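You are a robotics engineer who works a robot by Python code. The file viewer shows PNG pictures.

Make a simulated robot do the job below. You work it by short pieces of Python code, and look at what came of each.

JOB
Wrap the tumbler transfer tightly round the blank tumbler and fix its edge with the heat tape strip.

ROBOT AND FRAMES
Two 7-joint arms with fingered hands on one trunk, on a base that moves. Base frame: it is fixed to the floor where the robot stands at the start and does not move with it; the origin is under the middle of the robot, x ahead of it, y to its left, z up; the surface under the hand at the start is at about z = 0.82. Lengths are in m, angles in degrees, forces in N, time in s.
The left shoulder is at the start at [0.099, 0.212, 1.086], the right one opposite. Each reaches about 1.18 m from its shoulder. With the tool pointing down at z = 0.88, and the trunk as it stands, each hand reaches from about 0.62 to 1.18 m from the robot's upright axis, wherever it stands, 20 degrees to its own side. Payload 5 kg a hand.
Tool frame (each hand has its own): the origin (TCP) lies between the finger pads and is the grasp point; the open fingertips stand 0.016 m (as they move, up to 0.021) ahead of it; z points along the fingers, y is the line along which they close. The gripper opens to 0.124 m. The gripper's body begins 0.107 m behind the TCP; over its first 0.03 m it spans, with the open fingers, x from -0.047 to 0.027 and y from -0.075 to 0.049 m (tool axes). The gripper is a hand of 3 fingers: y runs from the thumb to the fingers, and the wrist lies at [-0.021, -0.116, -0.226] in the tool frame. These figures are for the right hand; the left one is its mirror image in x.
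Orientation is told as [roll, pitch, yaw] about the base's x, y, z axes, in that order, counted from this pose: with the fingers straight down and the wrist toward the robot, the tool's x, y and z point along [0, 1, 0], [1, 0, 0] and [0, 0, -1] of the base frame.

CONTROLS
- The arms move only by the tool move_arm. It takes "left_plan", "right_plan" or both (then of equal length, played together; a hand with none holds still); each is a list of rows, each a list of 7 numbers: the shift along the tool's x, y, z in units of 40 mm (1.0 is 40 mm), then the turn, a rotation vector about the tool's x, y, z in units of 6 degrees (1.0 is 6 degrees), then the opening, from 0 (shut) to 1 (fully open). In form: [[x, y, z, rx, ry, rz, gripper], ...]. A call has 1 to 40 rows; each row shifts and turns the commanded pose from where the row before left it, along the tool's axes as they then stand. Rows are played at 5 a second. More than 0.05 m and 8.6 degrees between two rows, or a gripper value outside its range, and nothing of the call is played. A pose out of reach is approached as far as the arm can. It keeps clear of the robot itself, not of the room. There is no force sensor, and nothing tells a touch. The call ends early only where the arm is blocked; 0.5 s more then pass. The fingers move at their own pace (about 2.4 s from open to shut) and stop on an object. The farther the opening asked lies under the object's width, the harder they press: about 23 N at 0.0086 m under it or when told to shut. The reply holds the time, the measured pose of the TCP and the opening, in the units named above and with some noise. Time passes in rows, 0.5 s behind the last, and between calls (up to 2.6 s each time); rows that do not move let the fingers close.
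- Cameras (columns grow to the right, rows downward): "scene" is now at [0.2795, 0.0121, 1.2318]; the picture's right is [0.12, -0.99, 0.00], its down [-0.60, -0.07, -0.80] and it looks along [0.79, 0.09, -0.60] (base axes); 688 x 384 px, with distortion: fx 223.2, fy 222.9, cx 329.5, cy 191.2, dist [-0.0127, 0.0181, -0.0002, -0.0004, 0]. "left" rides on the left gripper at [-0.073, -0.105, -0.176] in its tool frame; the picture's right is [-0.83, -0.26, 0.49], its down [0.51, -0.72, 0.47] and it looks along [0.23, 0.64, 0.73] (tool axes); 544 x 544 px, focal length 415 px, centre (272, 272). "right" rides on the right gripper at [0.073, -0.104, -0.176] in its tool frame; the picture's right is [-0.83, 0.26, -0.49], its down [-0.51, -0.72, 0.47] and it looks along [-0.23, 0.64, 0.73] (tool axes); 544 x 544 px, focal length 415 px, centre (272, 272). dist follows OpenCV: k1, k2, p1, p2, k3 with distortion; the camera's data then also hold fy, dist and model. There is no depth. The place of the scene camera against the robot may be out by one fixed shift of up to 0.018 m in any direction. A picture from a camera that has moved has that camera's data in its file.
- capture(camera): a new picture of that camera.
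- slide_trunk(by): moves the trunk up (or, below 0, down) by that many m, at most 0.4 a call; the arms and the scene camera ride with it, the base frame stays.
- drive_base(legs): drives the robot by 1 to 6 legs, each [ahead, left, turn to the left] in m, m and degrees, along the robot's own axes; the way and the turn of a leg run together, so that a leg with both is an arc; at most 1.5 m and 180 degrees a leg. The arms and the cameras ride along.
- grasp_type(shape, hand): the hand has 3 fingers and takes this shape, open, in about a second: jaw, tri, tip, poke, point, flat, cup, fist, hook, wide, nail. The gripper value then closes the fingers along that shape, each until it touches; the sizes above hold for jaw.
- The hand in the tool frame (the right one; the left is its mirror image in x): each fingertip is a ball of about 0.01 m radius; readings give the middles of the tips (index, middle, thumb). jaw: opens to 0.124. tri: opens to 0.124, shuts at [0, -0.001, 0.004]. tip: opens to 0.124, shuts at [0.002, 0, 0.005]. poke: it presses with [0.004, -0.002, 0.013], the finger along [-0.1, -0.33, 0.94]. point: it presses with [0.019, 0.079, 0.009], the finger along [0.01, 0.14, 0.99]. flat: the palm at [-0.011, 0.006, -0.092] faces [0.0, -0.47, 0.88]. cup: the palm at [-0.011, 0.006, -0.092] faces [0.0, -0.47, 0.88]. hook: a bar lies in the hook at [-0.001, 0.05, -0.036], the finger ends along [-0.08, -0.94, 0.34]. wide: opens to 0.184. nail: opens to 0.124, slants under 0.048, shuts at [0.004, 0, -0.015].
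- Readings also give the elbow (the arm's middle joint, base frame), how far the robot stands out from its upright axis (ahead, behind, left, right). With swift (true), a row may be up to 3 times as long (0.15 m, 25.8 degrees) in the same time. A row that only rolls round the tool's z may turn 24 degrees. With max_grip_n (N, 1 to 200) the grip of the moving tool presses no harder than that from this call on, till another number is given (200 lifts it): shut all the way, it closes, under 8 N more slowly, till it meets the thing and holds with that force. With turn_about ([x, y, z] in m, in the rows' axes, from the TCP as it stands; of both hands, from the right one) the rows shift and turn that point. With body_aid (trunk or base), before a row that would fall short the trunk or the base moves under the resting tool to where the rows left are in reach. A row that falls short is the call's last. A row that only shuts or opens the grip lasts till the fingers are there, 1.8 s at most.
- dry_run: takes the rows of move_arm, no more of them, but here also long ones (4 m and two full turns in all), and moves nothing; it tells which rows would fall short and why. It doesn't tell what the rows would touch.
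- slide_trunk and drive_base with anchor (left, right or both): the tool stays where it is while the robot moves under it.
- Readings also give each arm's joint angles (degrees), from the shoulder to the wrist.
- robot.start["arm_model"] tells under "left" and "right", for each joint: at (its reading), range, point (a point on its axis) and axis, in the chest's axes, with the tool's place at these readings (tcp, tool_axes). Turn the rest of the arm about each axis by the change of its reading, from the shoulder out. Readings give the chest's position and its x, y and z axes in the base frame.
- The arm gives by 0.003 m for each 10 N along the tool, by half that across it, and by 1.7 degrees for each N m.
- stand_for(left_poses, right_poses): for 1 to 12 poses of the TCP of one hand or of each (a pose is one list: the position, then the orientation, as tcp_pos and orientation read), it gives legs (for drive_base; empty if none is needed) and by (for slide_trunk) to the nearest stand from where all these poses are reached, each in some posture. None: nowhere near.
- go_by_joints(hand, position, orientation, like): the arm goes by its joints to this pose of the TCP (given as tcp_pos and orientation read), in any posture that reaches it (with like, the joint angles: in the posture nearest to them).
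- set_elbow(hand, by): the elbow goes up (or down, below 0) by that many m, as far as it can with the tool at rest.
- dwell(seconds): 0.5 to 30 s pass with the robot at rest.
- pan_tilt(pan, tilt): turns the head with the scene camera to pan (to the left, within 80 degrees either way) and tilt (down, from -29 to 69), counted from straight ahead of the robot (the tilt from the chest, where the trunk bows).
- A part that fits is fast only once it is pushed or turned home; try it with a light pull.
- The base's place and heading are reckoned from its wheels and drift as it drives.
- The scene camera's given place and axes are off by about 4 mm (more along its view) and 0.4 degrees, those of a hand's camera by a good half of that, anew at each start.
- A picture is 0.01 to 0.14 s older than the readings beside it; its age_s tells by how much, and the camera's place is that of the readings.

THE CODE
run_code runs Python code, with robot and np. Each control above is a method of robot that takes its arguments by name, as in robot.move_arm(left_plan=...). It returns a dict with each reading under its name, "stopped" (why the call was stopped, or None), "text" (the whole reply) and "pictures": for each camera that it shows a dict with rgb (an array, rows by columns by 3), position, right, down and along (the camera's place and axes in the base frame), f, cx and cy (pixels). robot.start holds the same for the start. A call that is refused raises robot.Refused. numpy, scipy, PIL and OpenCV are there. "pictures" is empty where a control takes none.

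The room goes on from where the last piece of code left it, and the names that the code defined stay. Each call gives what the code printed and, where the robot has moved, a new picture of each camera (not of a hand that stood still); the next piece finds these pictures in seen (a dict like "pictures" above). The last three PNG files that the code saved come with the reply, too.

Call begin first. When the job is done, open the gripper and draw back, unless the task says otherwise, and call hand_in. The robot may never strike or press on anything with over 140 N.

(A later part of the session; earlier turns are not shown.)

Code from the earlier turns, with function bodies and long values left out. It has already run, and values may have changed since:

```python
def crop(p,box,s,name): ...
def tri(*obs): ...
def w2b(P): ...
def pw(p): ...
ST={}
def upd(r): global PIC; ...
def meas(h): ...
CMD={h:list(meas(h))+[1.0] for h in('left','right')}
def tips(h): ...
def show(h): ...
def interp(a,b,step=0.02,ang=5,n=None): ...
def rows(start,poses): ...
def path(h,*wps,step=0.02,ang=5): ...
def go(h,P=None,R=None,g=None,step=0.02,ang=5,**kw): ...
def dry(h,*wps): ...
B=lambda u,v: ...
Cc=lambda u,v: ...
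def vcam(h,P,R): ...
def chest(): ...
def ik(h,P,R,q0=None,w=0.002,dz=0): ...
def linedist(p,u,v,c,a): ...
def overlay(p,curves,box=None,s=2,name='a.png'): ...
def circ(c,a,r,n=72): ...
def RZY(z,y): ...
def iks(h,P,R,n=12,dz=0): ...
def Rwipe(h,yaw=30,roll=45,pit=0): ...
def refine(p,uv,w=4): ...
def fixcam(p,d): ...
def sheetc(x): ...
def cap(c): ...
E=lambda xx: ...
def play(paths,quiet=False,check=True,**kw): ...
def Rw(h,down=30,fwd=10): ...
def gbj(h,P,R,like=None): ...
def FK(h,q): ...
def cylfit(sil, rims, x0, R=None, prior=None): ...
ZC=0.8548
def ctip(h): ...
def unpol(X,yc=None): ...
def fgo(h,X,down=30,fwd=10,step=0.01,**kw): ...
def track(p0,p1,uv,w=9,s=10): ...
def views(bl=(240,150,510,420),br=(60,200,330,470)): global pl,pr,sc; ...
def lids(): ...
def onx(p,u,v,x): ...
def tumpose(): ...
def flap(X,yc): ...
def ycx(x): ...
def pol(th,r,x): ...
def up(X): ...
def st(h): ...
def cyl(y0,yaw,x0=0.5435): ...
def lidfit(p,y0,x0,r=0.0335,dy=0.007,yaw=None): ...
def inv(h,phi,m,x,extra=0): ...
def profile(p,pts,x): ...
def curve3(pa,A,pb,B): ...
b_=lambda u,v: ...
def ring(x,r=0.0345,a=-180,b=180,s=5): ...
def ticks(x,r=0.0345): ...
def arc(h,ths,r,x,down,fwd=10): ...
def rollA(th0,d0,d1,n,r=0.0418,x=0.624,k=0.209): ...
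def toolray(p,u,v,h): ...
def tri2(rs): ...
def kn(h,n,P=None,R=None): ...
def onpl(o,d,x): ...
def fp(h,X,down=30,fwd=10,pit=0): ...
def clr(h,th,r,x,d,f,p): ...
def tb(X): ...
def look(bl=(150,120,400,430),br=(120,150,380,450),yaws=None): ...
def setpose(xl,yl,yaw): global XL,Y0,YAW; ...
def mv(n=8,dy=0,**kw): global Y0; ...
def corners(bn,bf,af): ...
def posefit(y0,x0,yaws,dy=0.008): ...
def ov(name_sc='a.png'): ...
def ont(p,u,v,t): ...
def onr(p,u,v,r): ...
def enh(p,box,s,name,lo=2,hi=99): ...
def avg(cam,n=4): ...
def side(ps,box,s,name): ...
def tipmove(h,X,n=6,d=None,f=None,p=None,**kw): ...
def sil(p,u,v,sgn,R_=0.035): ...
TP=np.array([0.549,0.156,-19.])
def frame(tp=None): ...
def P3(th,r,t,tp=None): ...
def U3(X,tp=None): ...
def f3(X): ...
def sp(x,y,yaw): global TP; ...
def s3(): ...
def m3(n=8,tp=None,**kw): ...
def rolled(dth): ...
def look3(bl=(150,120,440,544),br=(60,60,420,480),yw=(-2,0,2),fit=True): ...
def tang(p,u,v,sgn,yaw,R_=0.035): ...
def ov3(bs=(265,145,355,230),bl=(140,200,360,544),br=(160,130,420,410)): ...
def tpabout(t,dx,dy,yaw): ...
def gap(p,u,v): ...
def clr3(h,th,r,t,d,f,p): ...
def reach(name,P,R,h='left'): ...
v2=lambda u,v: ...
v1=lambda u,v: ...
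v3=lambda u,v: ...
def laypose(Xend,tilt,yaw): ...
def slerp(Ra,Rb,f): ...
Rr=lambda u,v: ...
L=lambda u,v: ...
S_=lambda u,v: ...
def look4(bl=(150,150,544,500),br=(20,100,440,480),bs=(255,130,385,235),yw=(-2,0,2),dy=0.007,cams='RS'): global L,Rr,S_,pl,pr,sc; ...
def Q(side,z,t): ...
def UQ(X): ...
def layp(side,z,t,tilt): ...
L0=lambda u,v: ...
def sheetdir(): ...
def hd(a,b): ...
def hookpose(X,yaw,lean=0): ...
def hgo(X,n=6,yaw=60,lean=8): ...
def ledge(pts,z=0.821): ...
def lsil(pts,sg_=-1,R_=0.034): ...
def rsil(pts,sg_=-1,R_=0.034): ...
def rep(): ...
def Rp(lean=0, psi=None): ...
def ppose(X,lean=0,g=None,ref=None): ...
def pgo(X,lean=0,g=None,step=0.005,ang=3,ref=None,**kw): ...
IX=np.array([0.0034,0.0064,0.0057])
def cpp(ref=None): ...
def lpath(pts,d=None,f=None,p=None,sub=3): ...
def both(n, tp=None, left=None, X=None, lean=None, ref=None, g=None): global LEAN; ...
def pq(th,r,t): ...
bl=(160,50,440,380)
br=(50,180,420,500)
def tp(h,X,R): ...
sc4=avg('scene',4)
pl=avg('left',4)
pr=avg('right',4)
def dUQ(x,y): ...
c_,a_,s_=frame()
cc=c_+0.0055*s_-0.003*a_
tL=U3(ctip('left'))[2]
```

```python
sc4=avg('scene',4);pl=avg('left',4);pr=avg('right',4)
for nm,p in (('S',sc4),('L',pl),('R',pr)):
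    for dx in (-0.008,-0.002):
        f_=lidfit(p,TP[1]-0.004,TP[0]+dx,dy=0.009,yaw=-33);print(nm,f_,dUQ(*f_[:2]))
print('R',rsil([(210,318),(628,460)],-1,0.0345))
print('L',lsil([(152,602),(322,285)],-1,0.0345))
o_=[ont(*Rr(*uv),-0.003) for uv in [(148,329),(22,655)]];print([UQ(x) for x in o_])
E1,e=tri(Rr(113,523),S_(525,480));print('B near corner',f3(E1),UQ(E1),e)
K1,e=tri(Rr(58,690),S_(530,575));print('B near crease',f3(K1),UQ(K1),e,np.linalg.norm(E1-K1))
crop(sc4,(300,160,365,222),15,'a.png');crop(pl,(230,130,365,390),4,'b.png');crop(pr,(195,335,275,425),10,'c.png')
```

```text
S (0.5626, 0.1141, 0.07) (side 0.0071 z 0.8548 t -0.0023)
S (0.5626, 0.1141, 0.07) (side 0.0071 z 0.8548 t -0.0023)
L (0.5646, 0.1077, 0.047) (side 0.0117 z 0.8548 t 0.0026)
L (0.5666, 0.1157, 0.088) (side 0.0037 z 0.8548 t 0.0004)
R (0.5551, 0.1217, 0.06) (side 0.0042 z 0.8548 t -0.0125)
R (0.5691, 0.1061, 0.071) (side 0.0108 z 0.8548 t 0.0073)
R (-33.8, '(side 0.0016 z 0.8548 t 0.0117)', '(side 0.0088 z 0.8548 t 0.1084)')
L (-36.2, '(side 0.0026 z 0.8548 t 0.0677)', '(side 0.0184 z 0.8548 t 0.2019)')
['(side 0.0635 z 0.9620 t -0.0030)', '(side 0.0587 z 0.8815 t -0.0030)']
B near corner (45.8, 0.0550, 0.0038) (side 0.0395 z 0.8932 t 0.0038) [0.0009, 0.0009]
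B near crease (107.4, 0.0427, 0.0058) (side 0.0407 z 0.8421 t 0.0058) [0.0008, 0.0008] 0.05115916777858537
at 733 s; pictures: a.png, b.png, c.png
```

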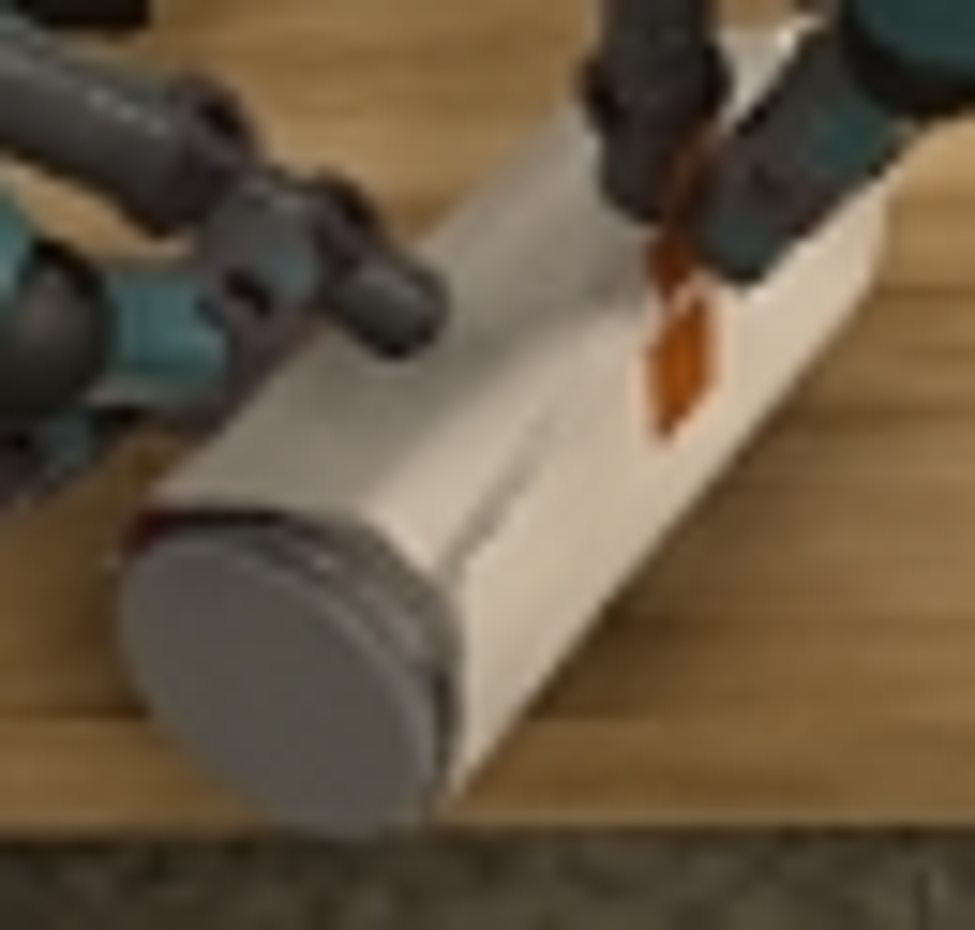

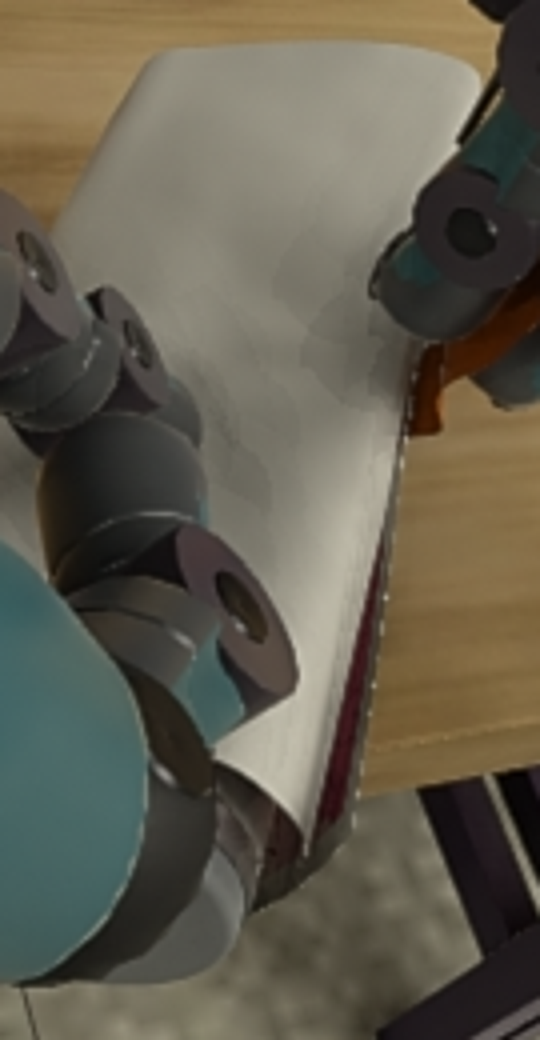

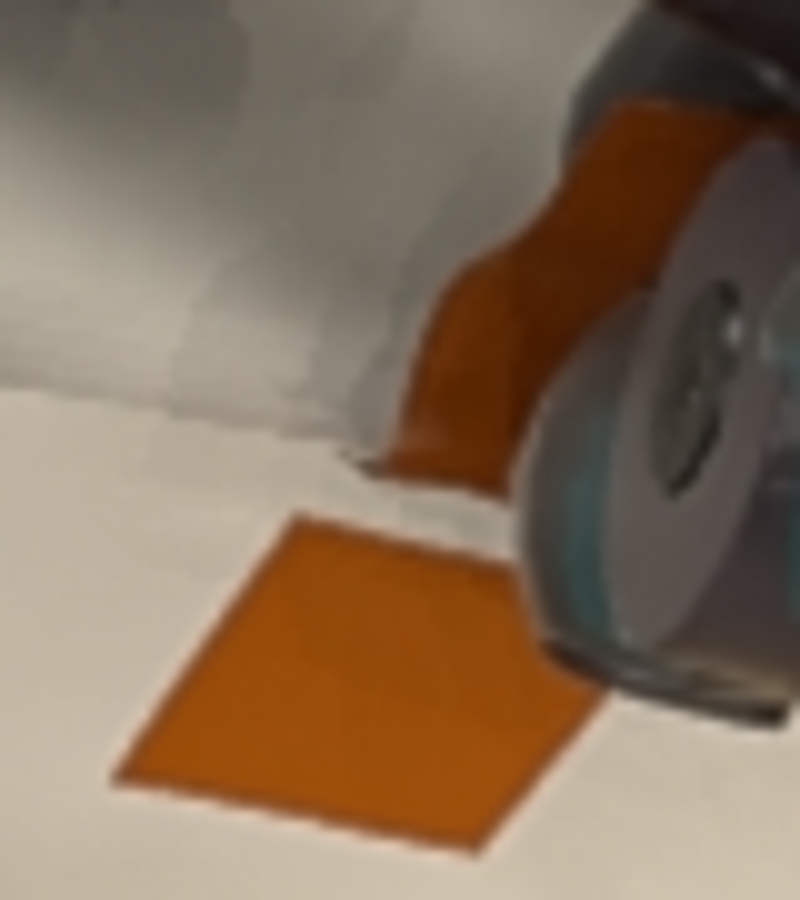

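```python
c_,a_,s_=frame();cc=c_+0.004*s_;sp(cc[0],cc[1],-34.5)
print(f3(ctip('left')),UQ(cpp()),UQ(cpp(IX)),[UQ(x) for x in tips('right')])
c_,a_,s_=frame();tR=float((cpp(IX)-c_)@a_);print(tR)
both(7,X=(0.016,ZC+0.052,tR),lean=8,ref=IX)
both(6,X=(0.0145,ZC+0.0385,tR),lean=16,ref=IX)
look4(bl,br,cams='')
print([f3(x) for x in tips('right')])
```

```text
(-12.2, 0.0417, 0.0550) (side 0.0256 z 0.9178 t 0.0910) (side 0.0170 z 0.9199 t 0.0906) ['(side 0.0213 z 0.9199 t 0.0891)', '(side 0.0508 z 0.9889 t 0.1071)', '(side 0.0368 z 0.9157 t 0.0911)']
0.09062840874611205
left cmd (-12.2, 0.0417, 0.0550) meas (-15.6, 0.0420, 0.0558) [74.7, 47.1, -42.1, 123.5, 66.4, -64.8, 74.0]
right cmd (-66.8, 0.0619, 0.0937) meas (23.1, 0.0458, 0.0893) [101.9, 32.1, -61.1, 104.0, 64.0, -92.2, 20.4]
['(23.1, 0.0458, 0.0893)', '(3.7, 0.1174, 0.1046)', '(35.5, 0.0576, 0.0898)']
at 737 s; pictures: scene, right, left, a.png, b.png, c.png
```

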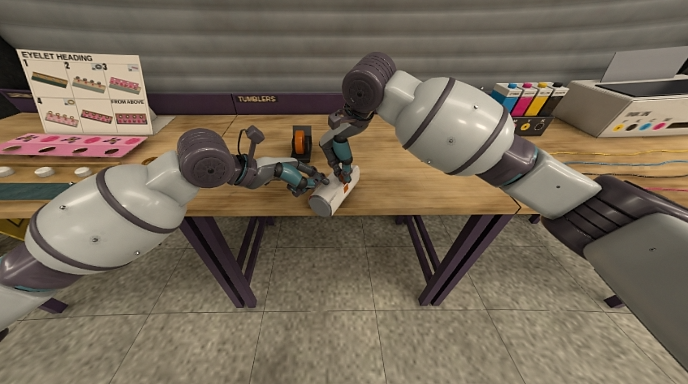

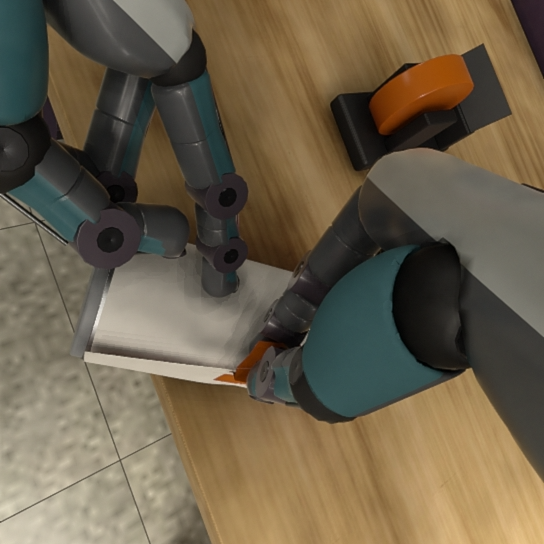

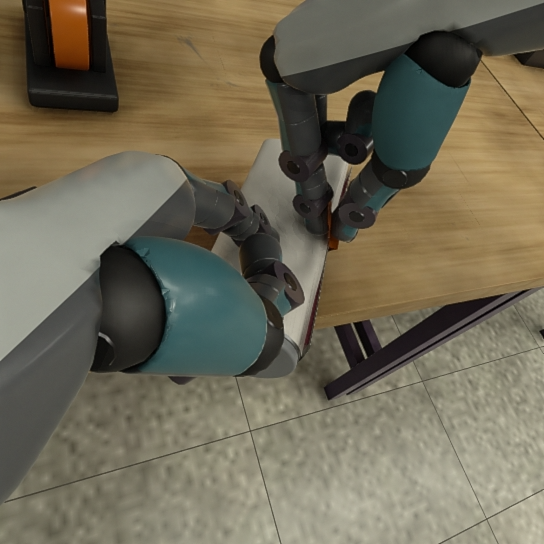

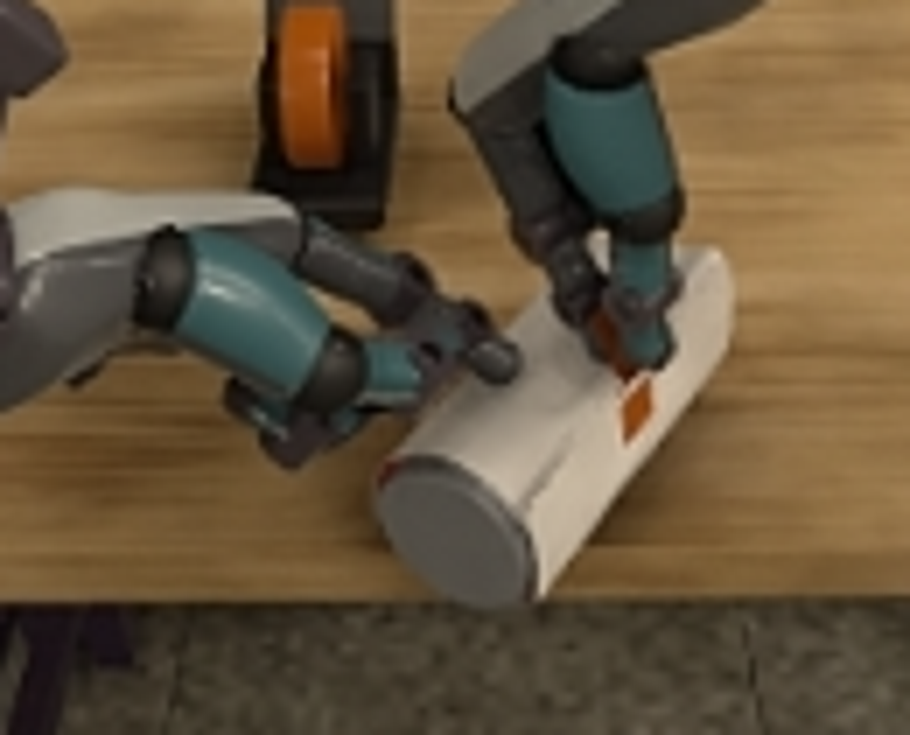

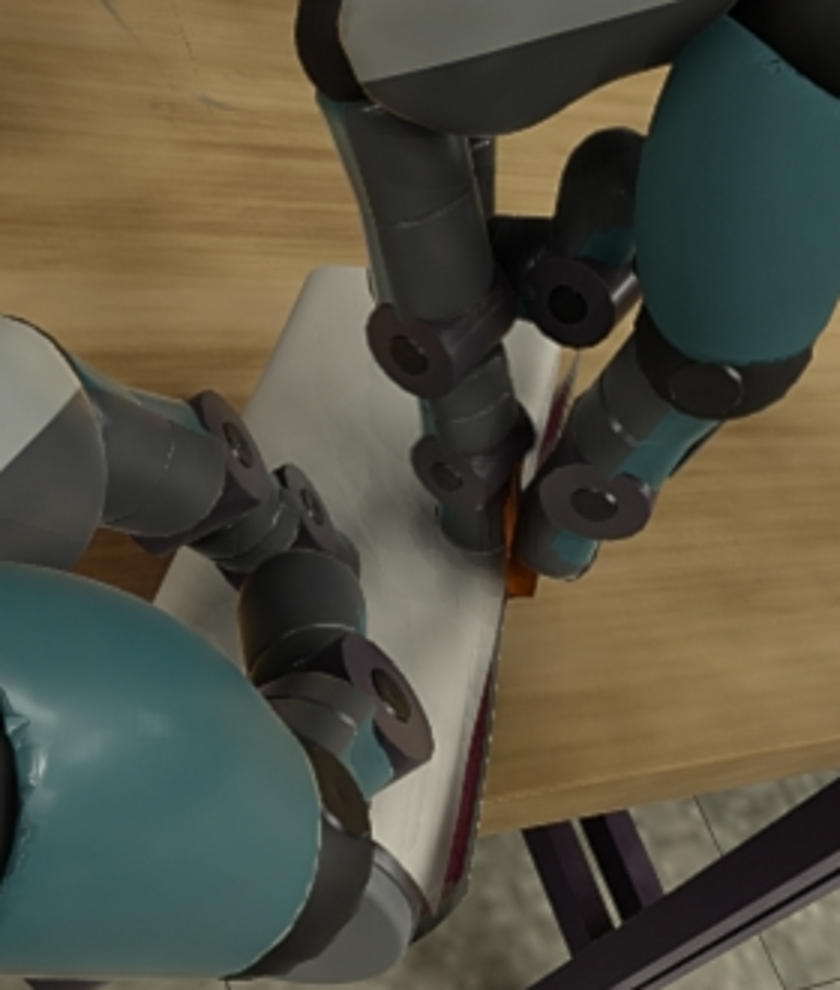

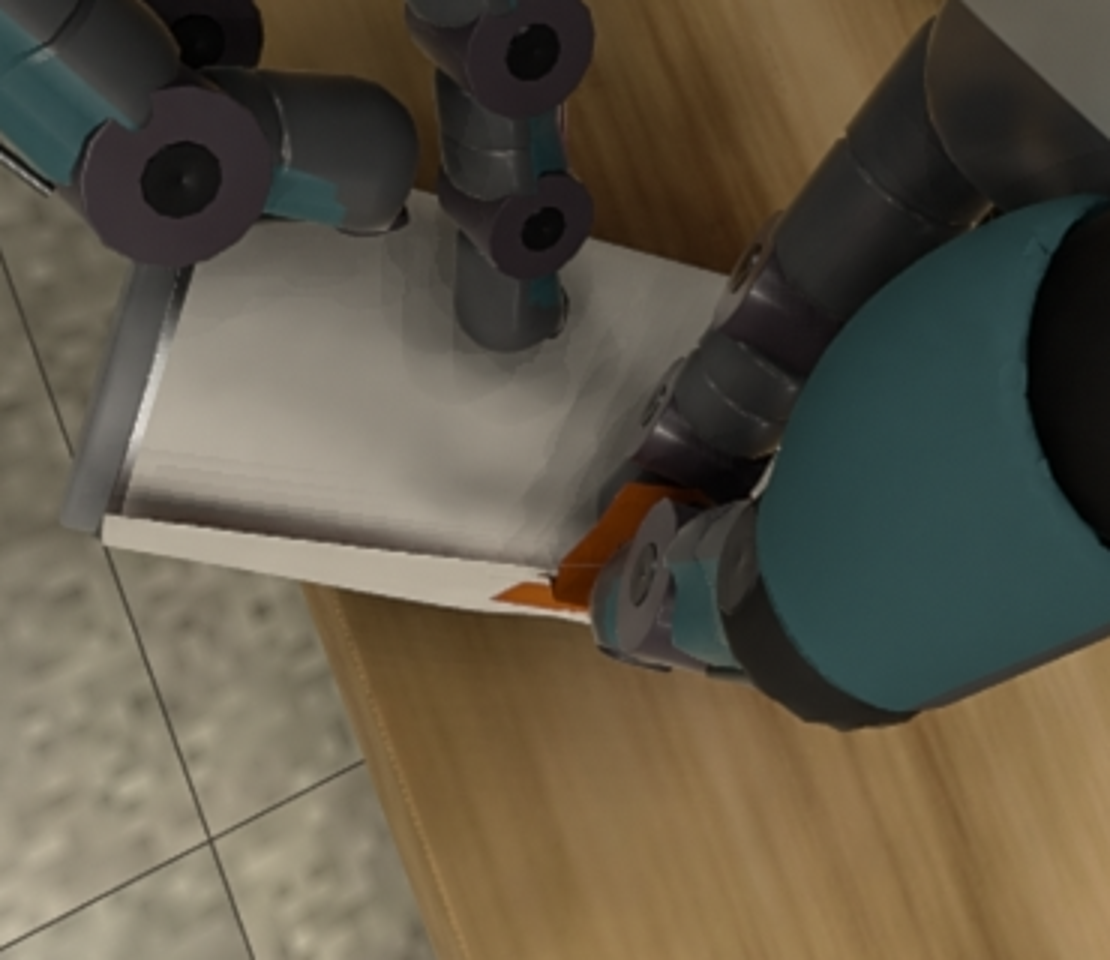

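```python
sc4=avg('scene',4);pl=avg('left',4);pr=avg('right',4)
for nm,p in (('S',sc4),('L',pl),('R',pr)):
    for dx in (-0.005,0.001):
        f_=lidfit(p,TP[1],TP[0]+dx,dy=0.007,yaw=-34.5);print(nm,f_,dUQ(*f_[:2]))
print('R',rsil([(415,190),(728,273)],-1,0.0345))
print('L',lsil([(155,603),(310,275)],-1,0.0345))
E1,e=tri(Rr(108,516),S_(528,512));print('B near corner',f3(E1),UQ(E1),e)
K1,e=tri(Rr(103,545),S_(542,597));print('B near crease',f3(K1),UQ(K1),e,np.linalg.norm(E1-K1))
E3,e=tri(Rr(548,574),L(507,598));print('root',f3(E3),UQ(E3),e)
crop(sc4,(300,160,365,222),15,'a.png');crop(pl,(230,130,365,390),4,'b.png');crop(pr,(60,320,275,425),5,'c.png')
```

```text
S (0.5606, 0.1111, 0.067) (side 0.0069 z 0.8548 t -0.0019)
S (0.5621, 0.1111, 0.065) (side 0.0060 z 0.8548 t -0.0007)
L (0.5641, 0.1123, 0.092) (side 0.0039 z 0.8548 t 0.0003)
L (0.5641, 0.1123, 0.092) (side 0.0039 z 0.8548 t 0.0003)
R (0.5661, 0.1227, 0.062) (side -0.0058 z 0.8548 t -0.0040)
R (0.5696, 0.1087, 0.097) (side 0.0038 z 0.8548 t 0.0068)
R (-30.7, '(side -0.0023 z 0.8548 t 0.0415)', '(side -0.0070 z 0.8548 t 0.1125)')
L (-34.2, '(side -0.0066 z 0.8548 t 0.0620)', '(side -0.0073 z 0.8548 t 0.1942)')
B near corner (53.2, 0.0480, 0.0041) (side 0.0384 z 0.8836 t 0.0041) [0.0004, 0.0004]
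B near crease (114.0, 0.0455, 0.0078) (side 0.0416 z 0.8363 t 0.0078) [0.0005, 0.0005] 0.04750819458555587
root (41.4, 0.0493, 0.0760) (side 0.0326 z 0.8918 t 0.0760) [0.0019, 0.0019]
at 737 s; pictures: a.png, b.png, c.png
```

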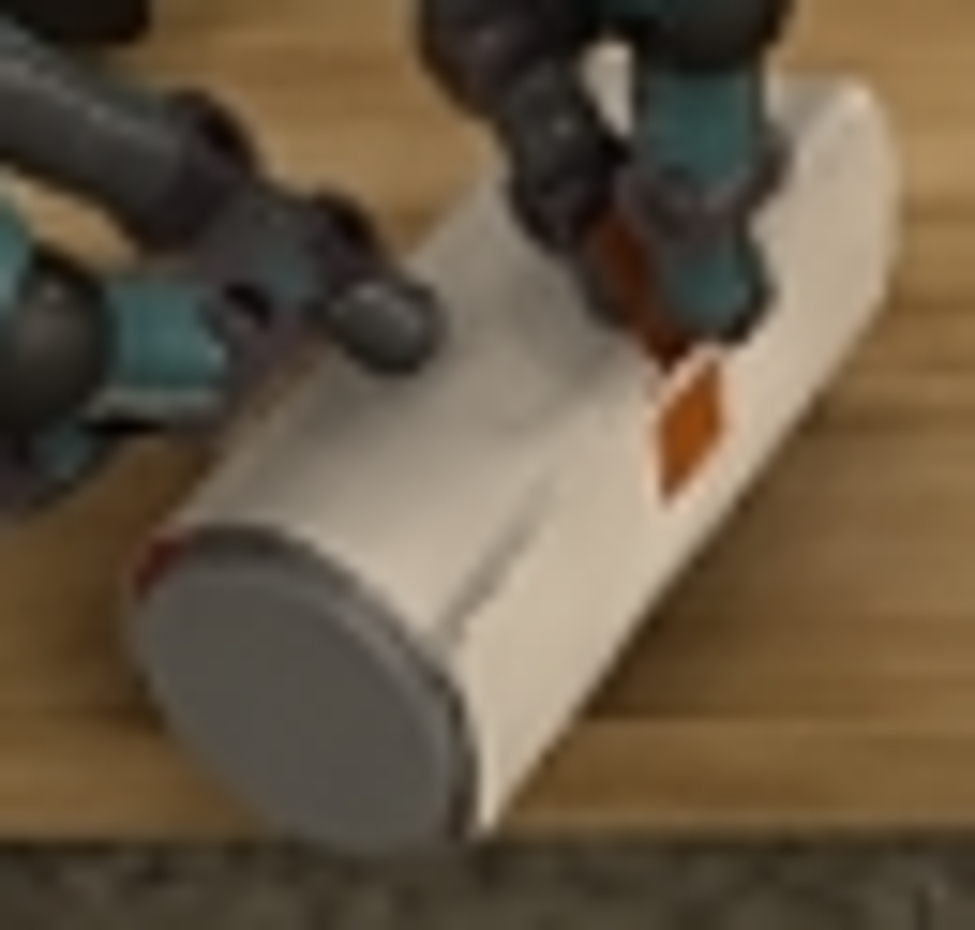

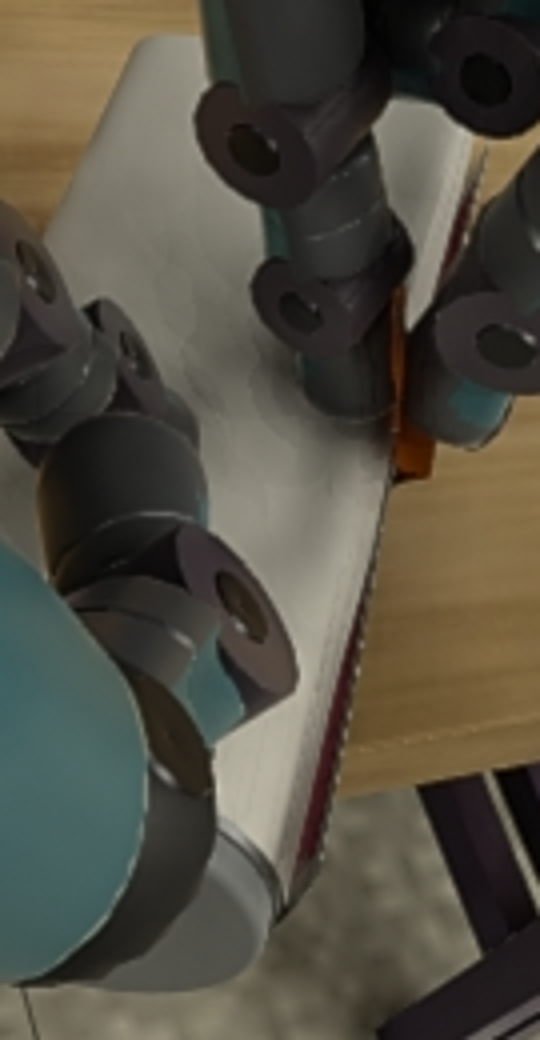

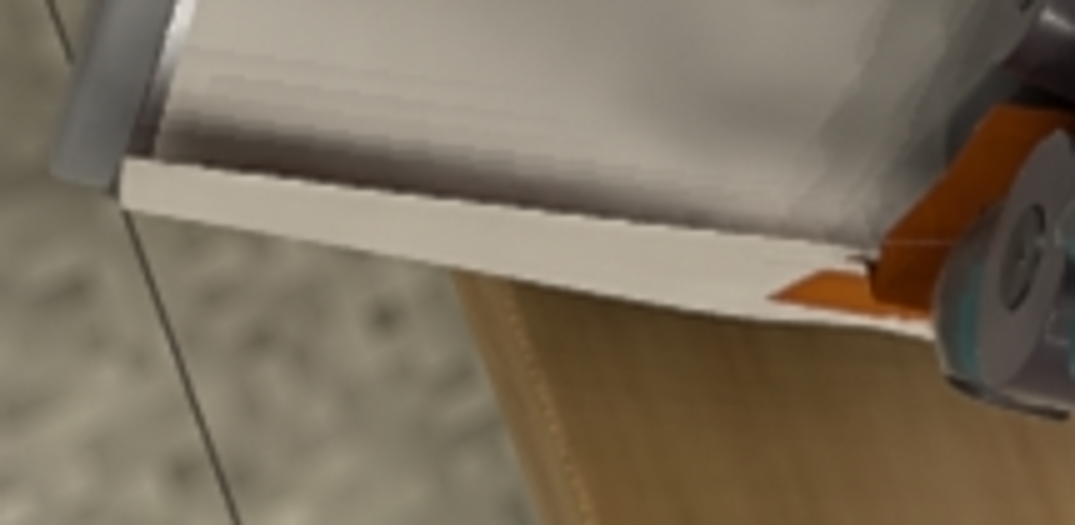

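```python
c_,a_,s_=frame();cc=c_+0.0035*s_;sp(cc[0],cc[1],-33.5)
print(f3(ctip('left')),UQ(cpp(IX)))
c_,a_,s_=frame();tR=float((cpp(IX)-c_)@a_);sR=float((cpp(IX)-c_)@s_)
both(3,X=(sR,ZC+0.037,tR),lean=16,ref=IX)
print([f3(x) for x in tips('right')])
lpath([P3(-14,0.054,0.055),P3(6,0.054,0.055)],sub=3)
look4(bl,br,cams='')
print([f3(x) for x in tips('right')])
```

```text
(-15.6, 0.0424, 0.0552) (side 0.0126 z 0.8933 t 0.0904)
['(19.9, 0.0456, 0.0870)', '(2.8, 0.1184, 0.1034)', '(34.1, 0.0560, 0.0900)']
left cmd (6.0, 0.0540, 0.0550) meas (3.2, 0.0502, 0.0571) [75.9, 45.8, -42.4, 125.0, 65.4, -67.0, 76.8]
right cmd (-68.8, 0.0631, 0.0935) meas (21.7, 0.0457, 0.0878) [101.8, 32.1, -61.0, 104.0, 64.2, -91.9, 19.4]
['(21.7, 0.0457, 0.0878)', '(3.5, 0.1180, 0.1043)', '(35.4, 0.0564, 0.0909)']
at 741 s; pictures: scene, left, a.png, b.png, c.png
```

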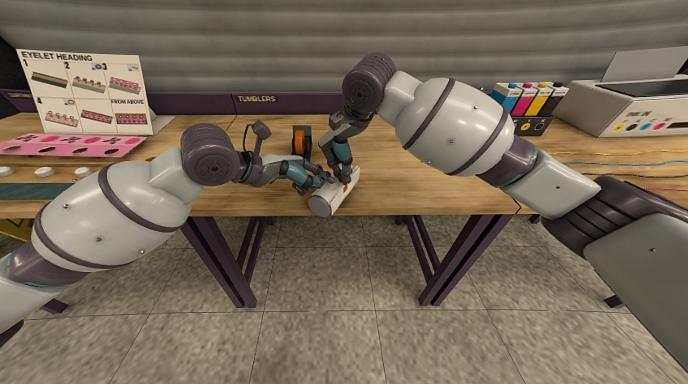

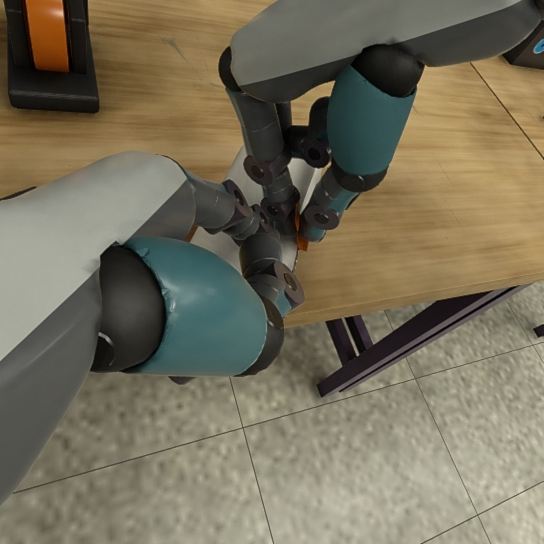

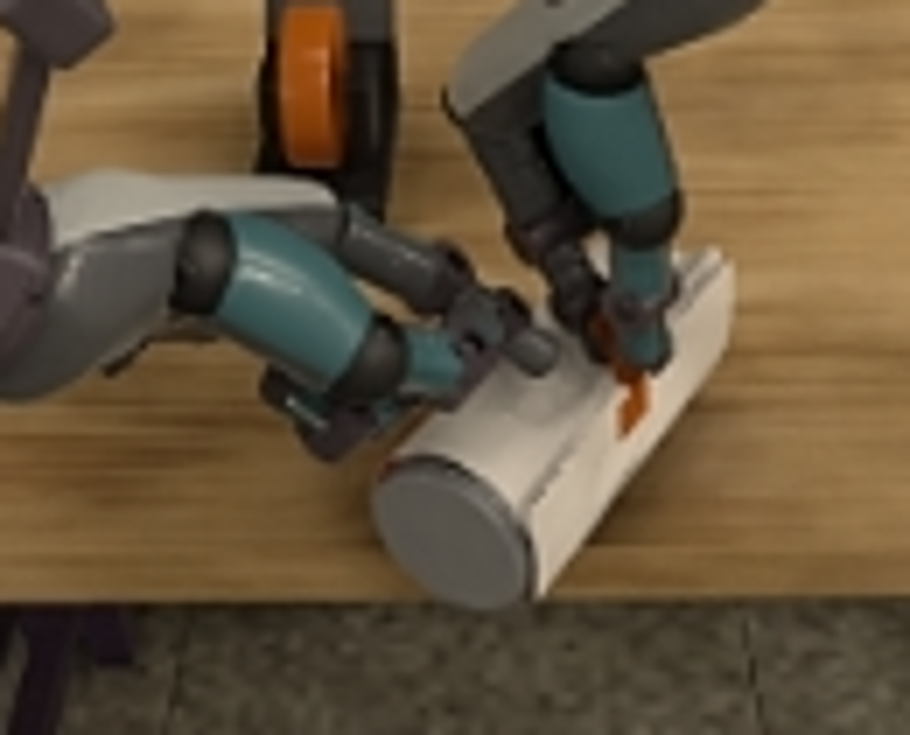

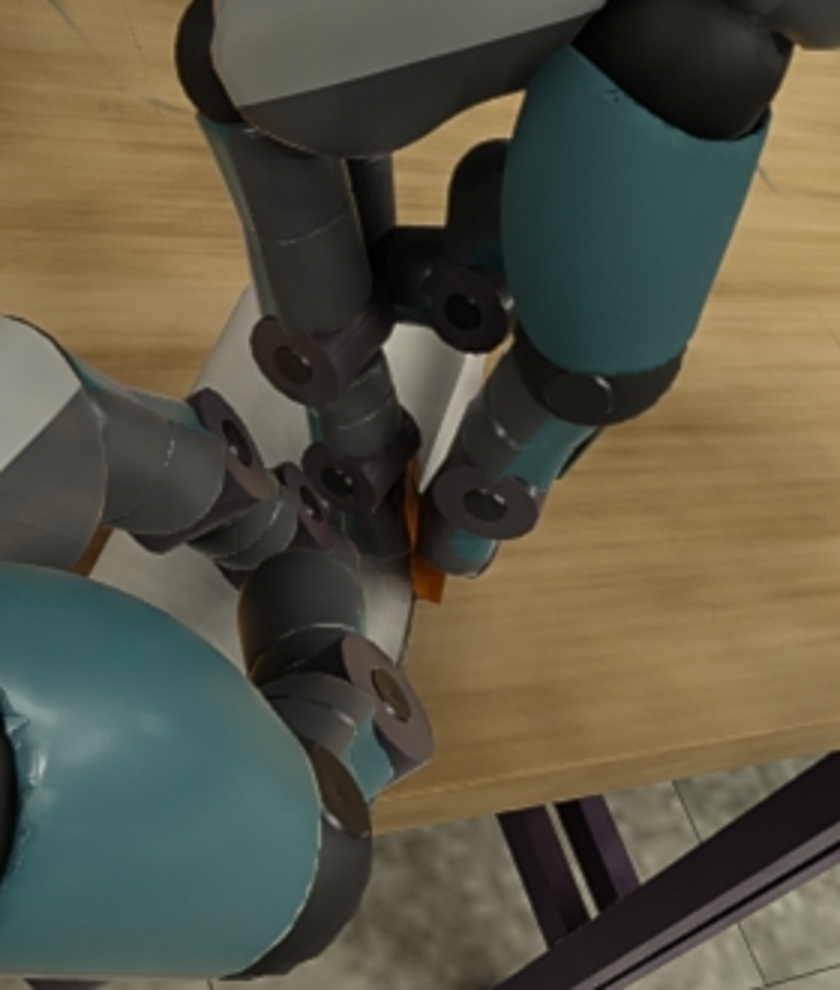

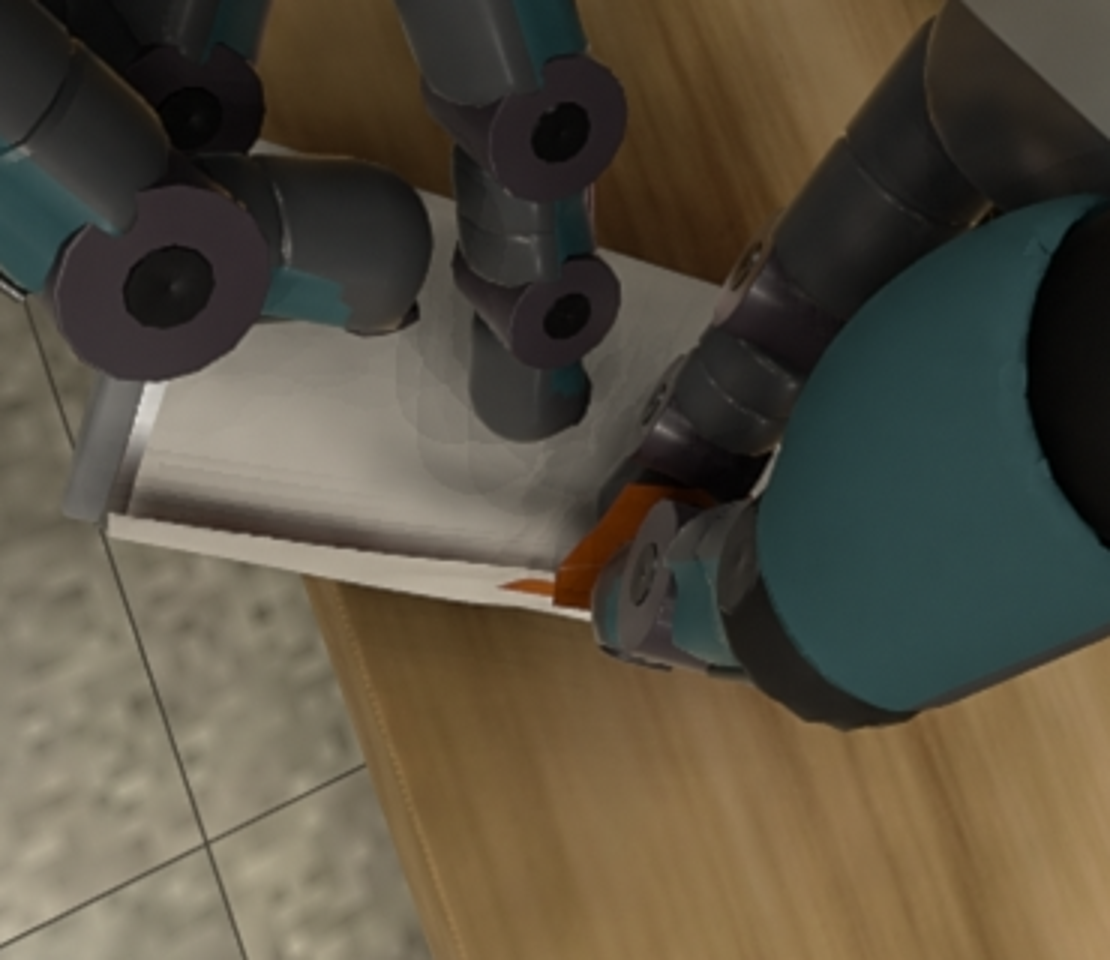

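```python
sc4=avg('scene',4);pl=avg('left',4);pr=avg('right',4)
for nm,p in (('S',sc4),('R',pr)):
    for dx in (-0.005,0.003):
        f_=lidfit(p,TP[1]-0.001,TP[0]+dx,dy=0.006,yaw=-33.5);print(nm,f_,dUQ(*f_[:2]))
print('R',rsil([(265,142),(720,285)],-1,0.0345))
print('L',lsil([(90,575),(245,290)],-1,0.0345))
crop(sc4,(300,160,365,222),15,'a.png');crop(pr,(60,320,275,425),5,'c.png')
print(ST['left_joint angles'],CMD['left'][0],meas('left')[0] if callable(meas) else '')
```

```text
S (0.5601, 0.1118, 0.071) (side 0.0030 z 0.8548 t -0.0028)
S (0.5621, 0.1118, 0.068) (side 0.0019 z 0.8548 t -0.0011)
R (0.5641, 0.1058, 0.068) (side 0.0058 z 0.8548 t 0.0038)
R (0.5721, 0.1098, 0.108) (side -0.0019 z 0.8548 t 0.0083)
R (-32.4, '(side -0.0037 z 0.8548 t 0.0105)', '(side -0.0057 z 0.8548 t 0.1087)')
L (-35.1, '(side -0.0096 z 0.8548 t 0.0706)', '(side -0.0063 z 0.8548 t 0.1895)')
[75.9, 45.8, -42.4, 125.0, 65.4, -67.0, 76.8] [0.5307 0.0994 0.9134] [0.5332 0.0999 0.9112]
at 746 s; pictures: a.png, c.png
```

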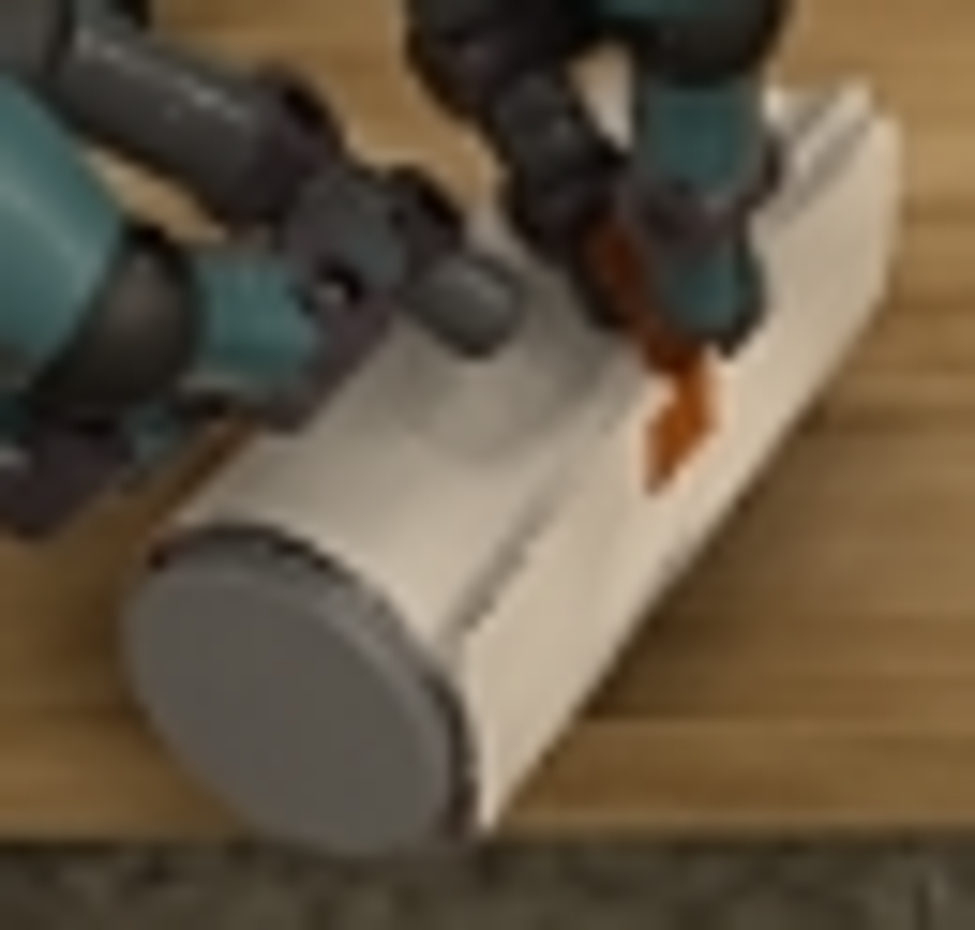

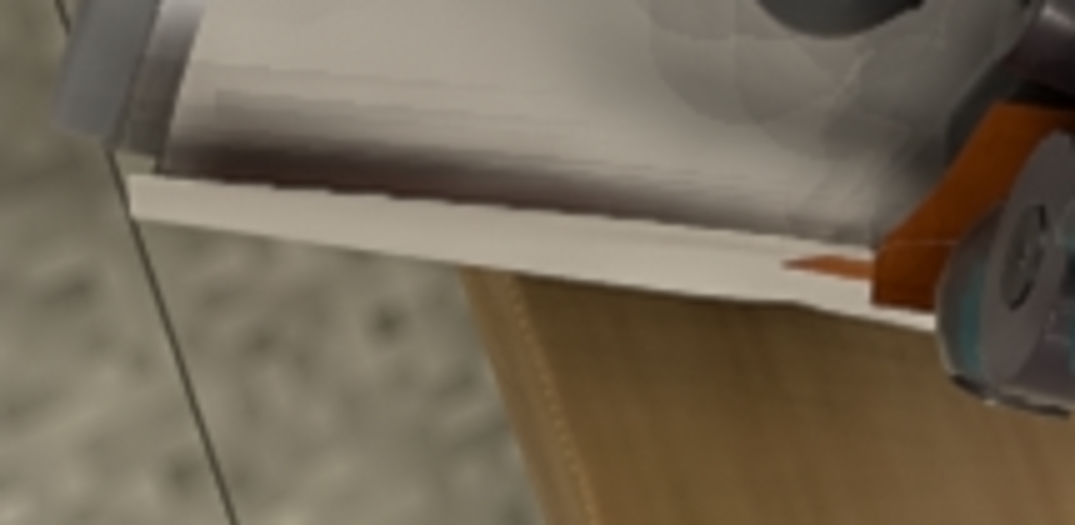

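```python
c_,a_,s_=frame();cc=c_-0.0015*s_;sp(cc[0],cc[1],-33.5)
c_,a_,s_=frame();tR=float((cpp(IX)-c_)@a_);sR=float((cpp(IX)-c_)@s_);print(sR,tR)
both(5,X=(sR+0.003,ZC+0.0338,tR),lean=16,ref=IX)
upd(robot.dwell(seconds=1.5))
look4(bl,br,cams='')
print([f3(x) for x in tips('right')])
```

```text
0.014080008470921739 0.09042262912968133
left cmd (7.6, 0.0542, 0.0550) meas (4.5, 0.0502, 0.0571) [75.9, 45.8, -42.4, 125.0, 65.5, -66.9, 76.7]
right cmd (-70.1, 0.0578, 0.0935) meas (28.1, 0.0433, 0.0870) [101.4, 32.5, -61.0, 104.4, 64.1, -91.7, 19.4]
['(28.1, 0.0433, 0.0870)', '(5.6, 0.1141, 0.1035)', '(41.1, 0.0547, 0.0901)']
at 753 s; pictures: scene, right, a.png, b.png, c.png
```

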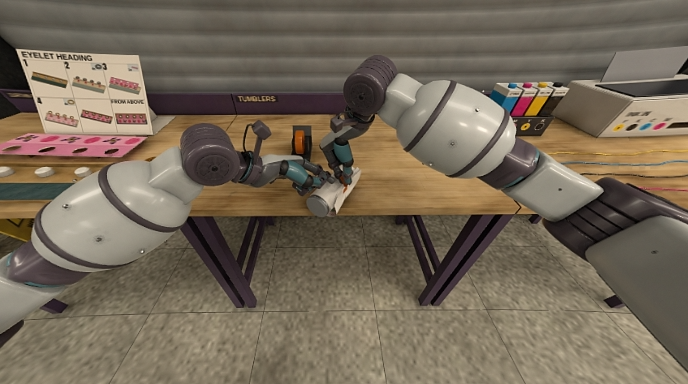

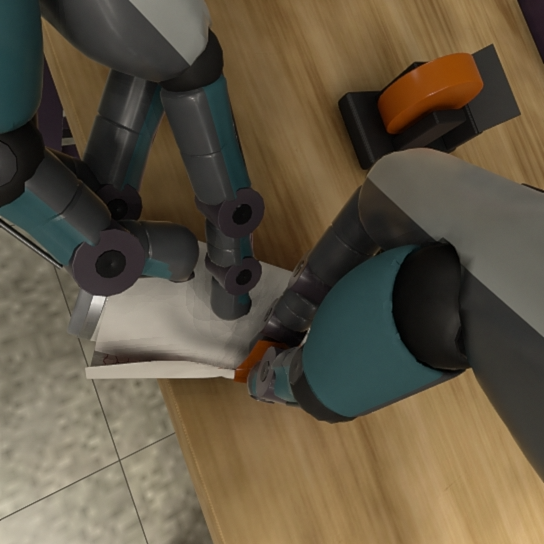

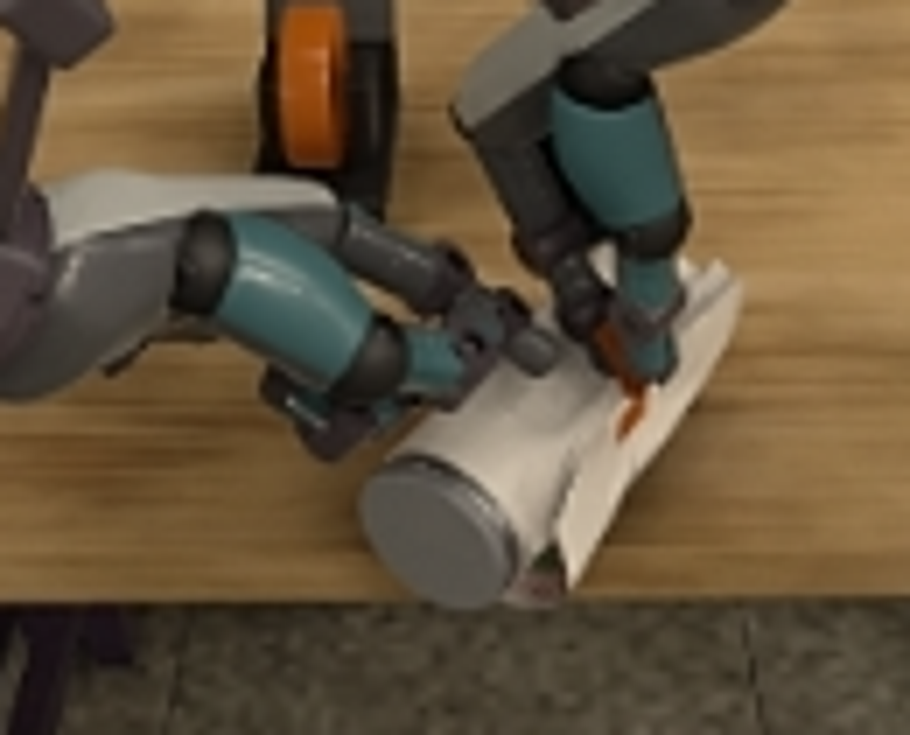

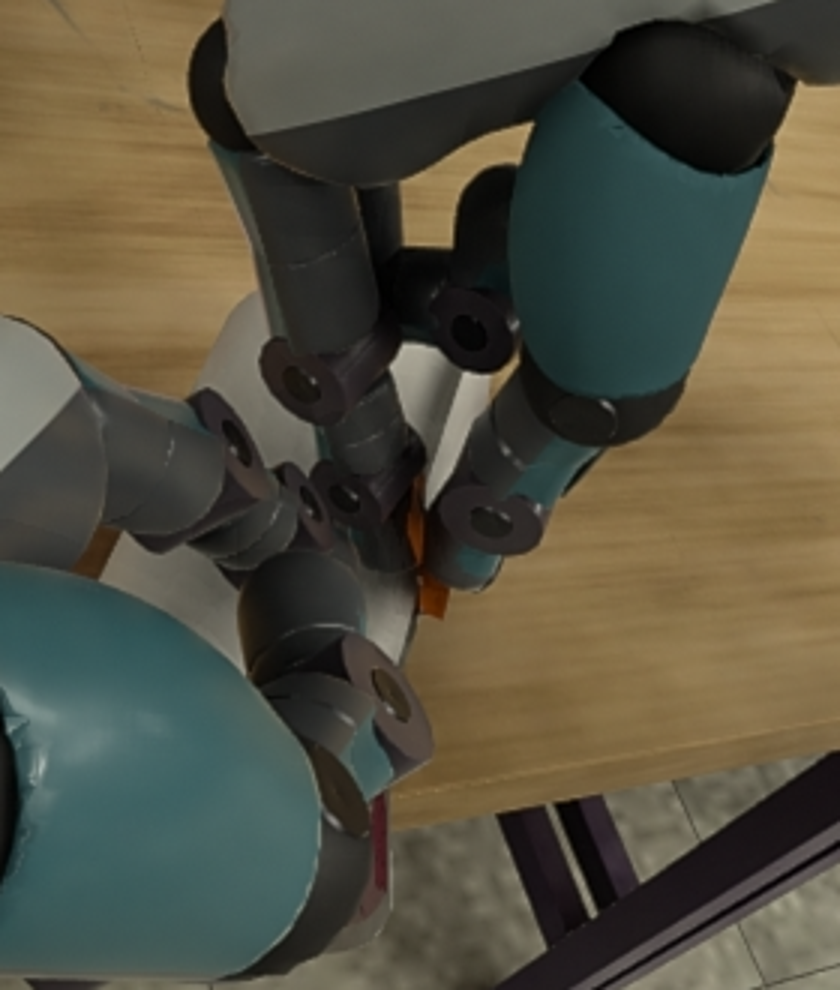

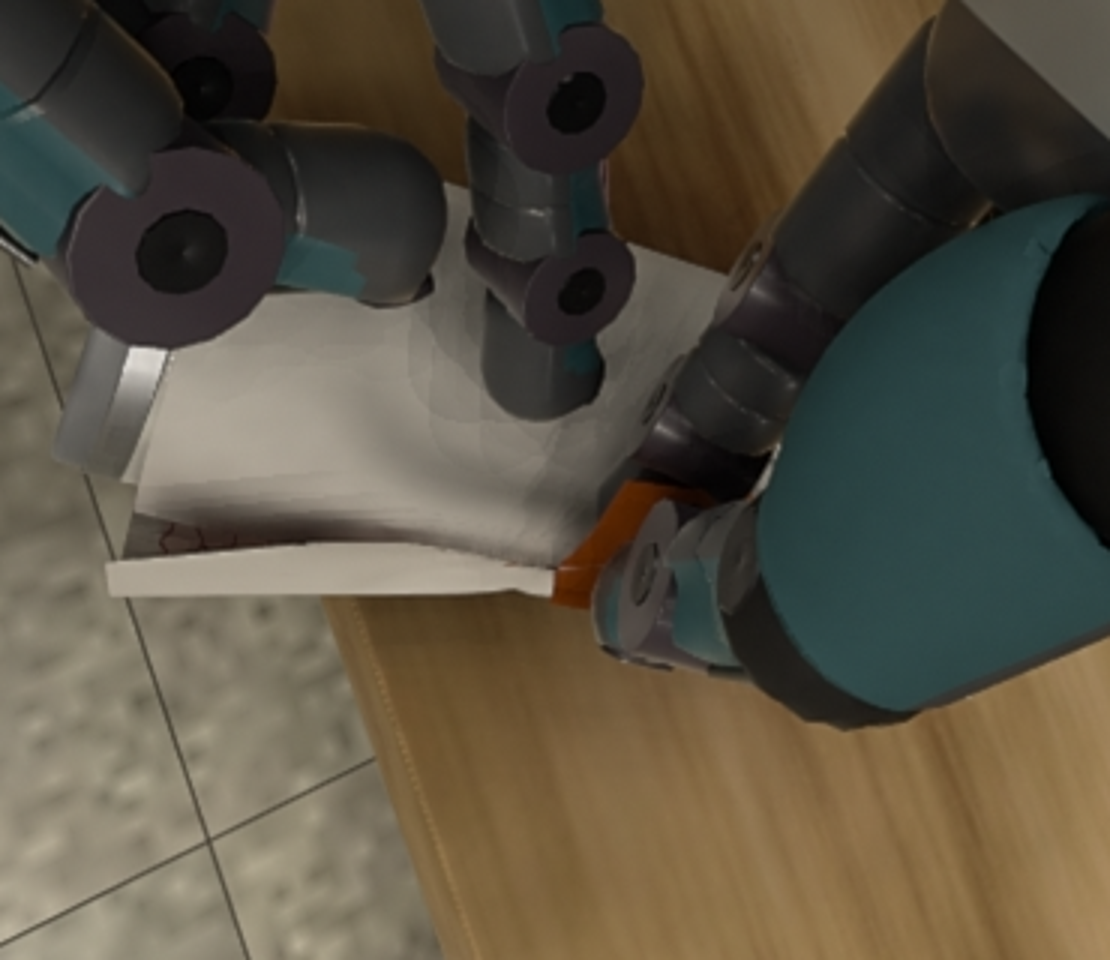

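```python
print('R',rsil([(445,183),(728,275)],-1,0.0345))
print('L',lsil([(100,580),(222,325)],-1,0.0345))
a1=tang(*Rr(445,183),-1,TP[2],0.0345);a2=tang(*Rr(728,275),-1,TP[2],0.0345)
c_,a_,s_=frame();off=np.mean([(np.r_[a,ZC]-c_)@s_ for a in (a1,a2)]);print(off)
off=float(np.clip(off-0.0005,-0.006,0));cc=c_+off*s_;sp(cc[0],cc[1],-33.5)
lpath([P3(0,0.052,0.057)],sub=2);lpath([P3(0,0.0405,0.057)],sub=4)
look4(bl,br,cams='L')
print([f3(x) for x in tips('right')])
```

```text
R (-32.8, '(side -0.0015 z 0.8548 t 0.0449)', '(side -0.0023 z 0.8548 t 0.1092)')
L (-33.0, '(side -0.0054 z 0.8548 t 0.0707)', '(side -0.0063 z 0.8548 t 0.1712)')
-0.001916917416796665
left cmd (0.0, 0.0405, 0.0570) meas (-4.5, 0.0440, 0.0608) [74.6, 46.3, -42.2, 123.9, 65.3, -65.1, 74.7]
right cmd (-69.3, 0.0555, 0.0935) meas (31.1, 0.0444, 0.0866) [101.4, 32.5, -61.1, 104.4, 64.0, -91.6, 19.4]
L was [  0.5663   0.116  -33.5   ] now (0.131, 0.5698, 0.123, -35.5)
['(31.1, 0.0444, 0.0866)', '(6.8, 0.1142, 0.1031)', '(43.1, 0.0562, 0.0897)']
at 758 s; pictures: scene, left, a.png, b.png, c.png
```

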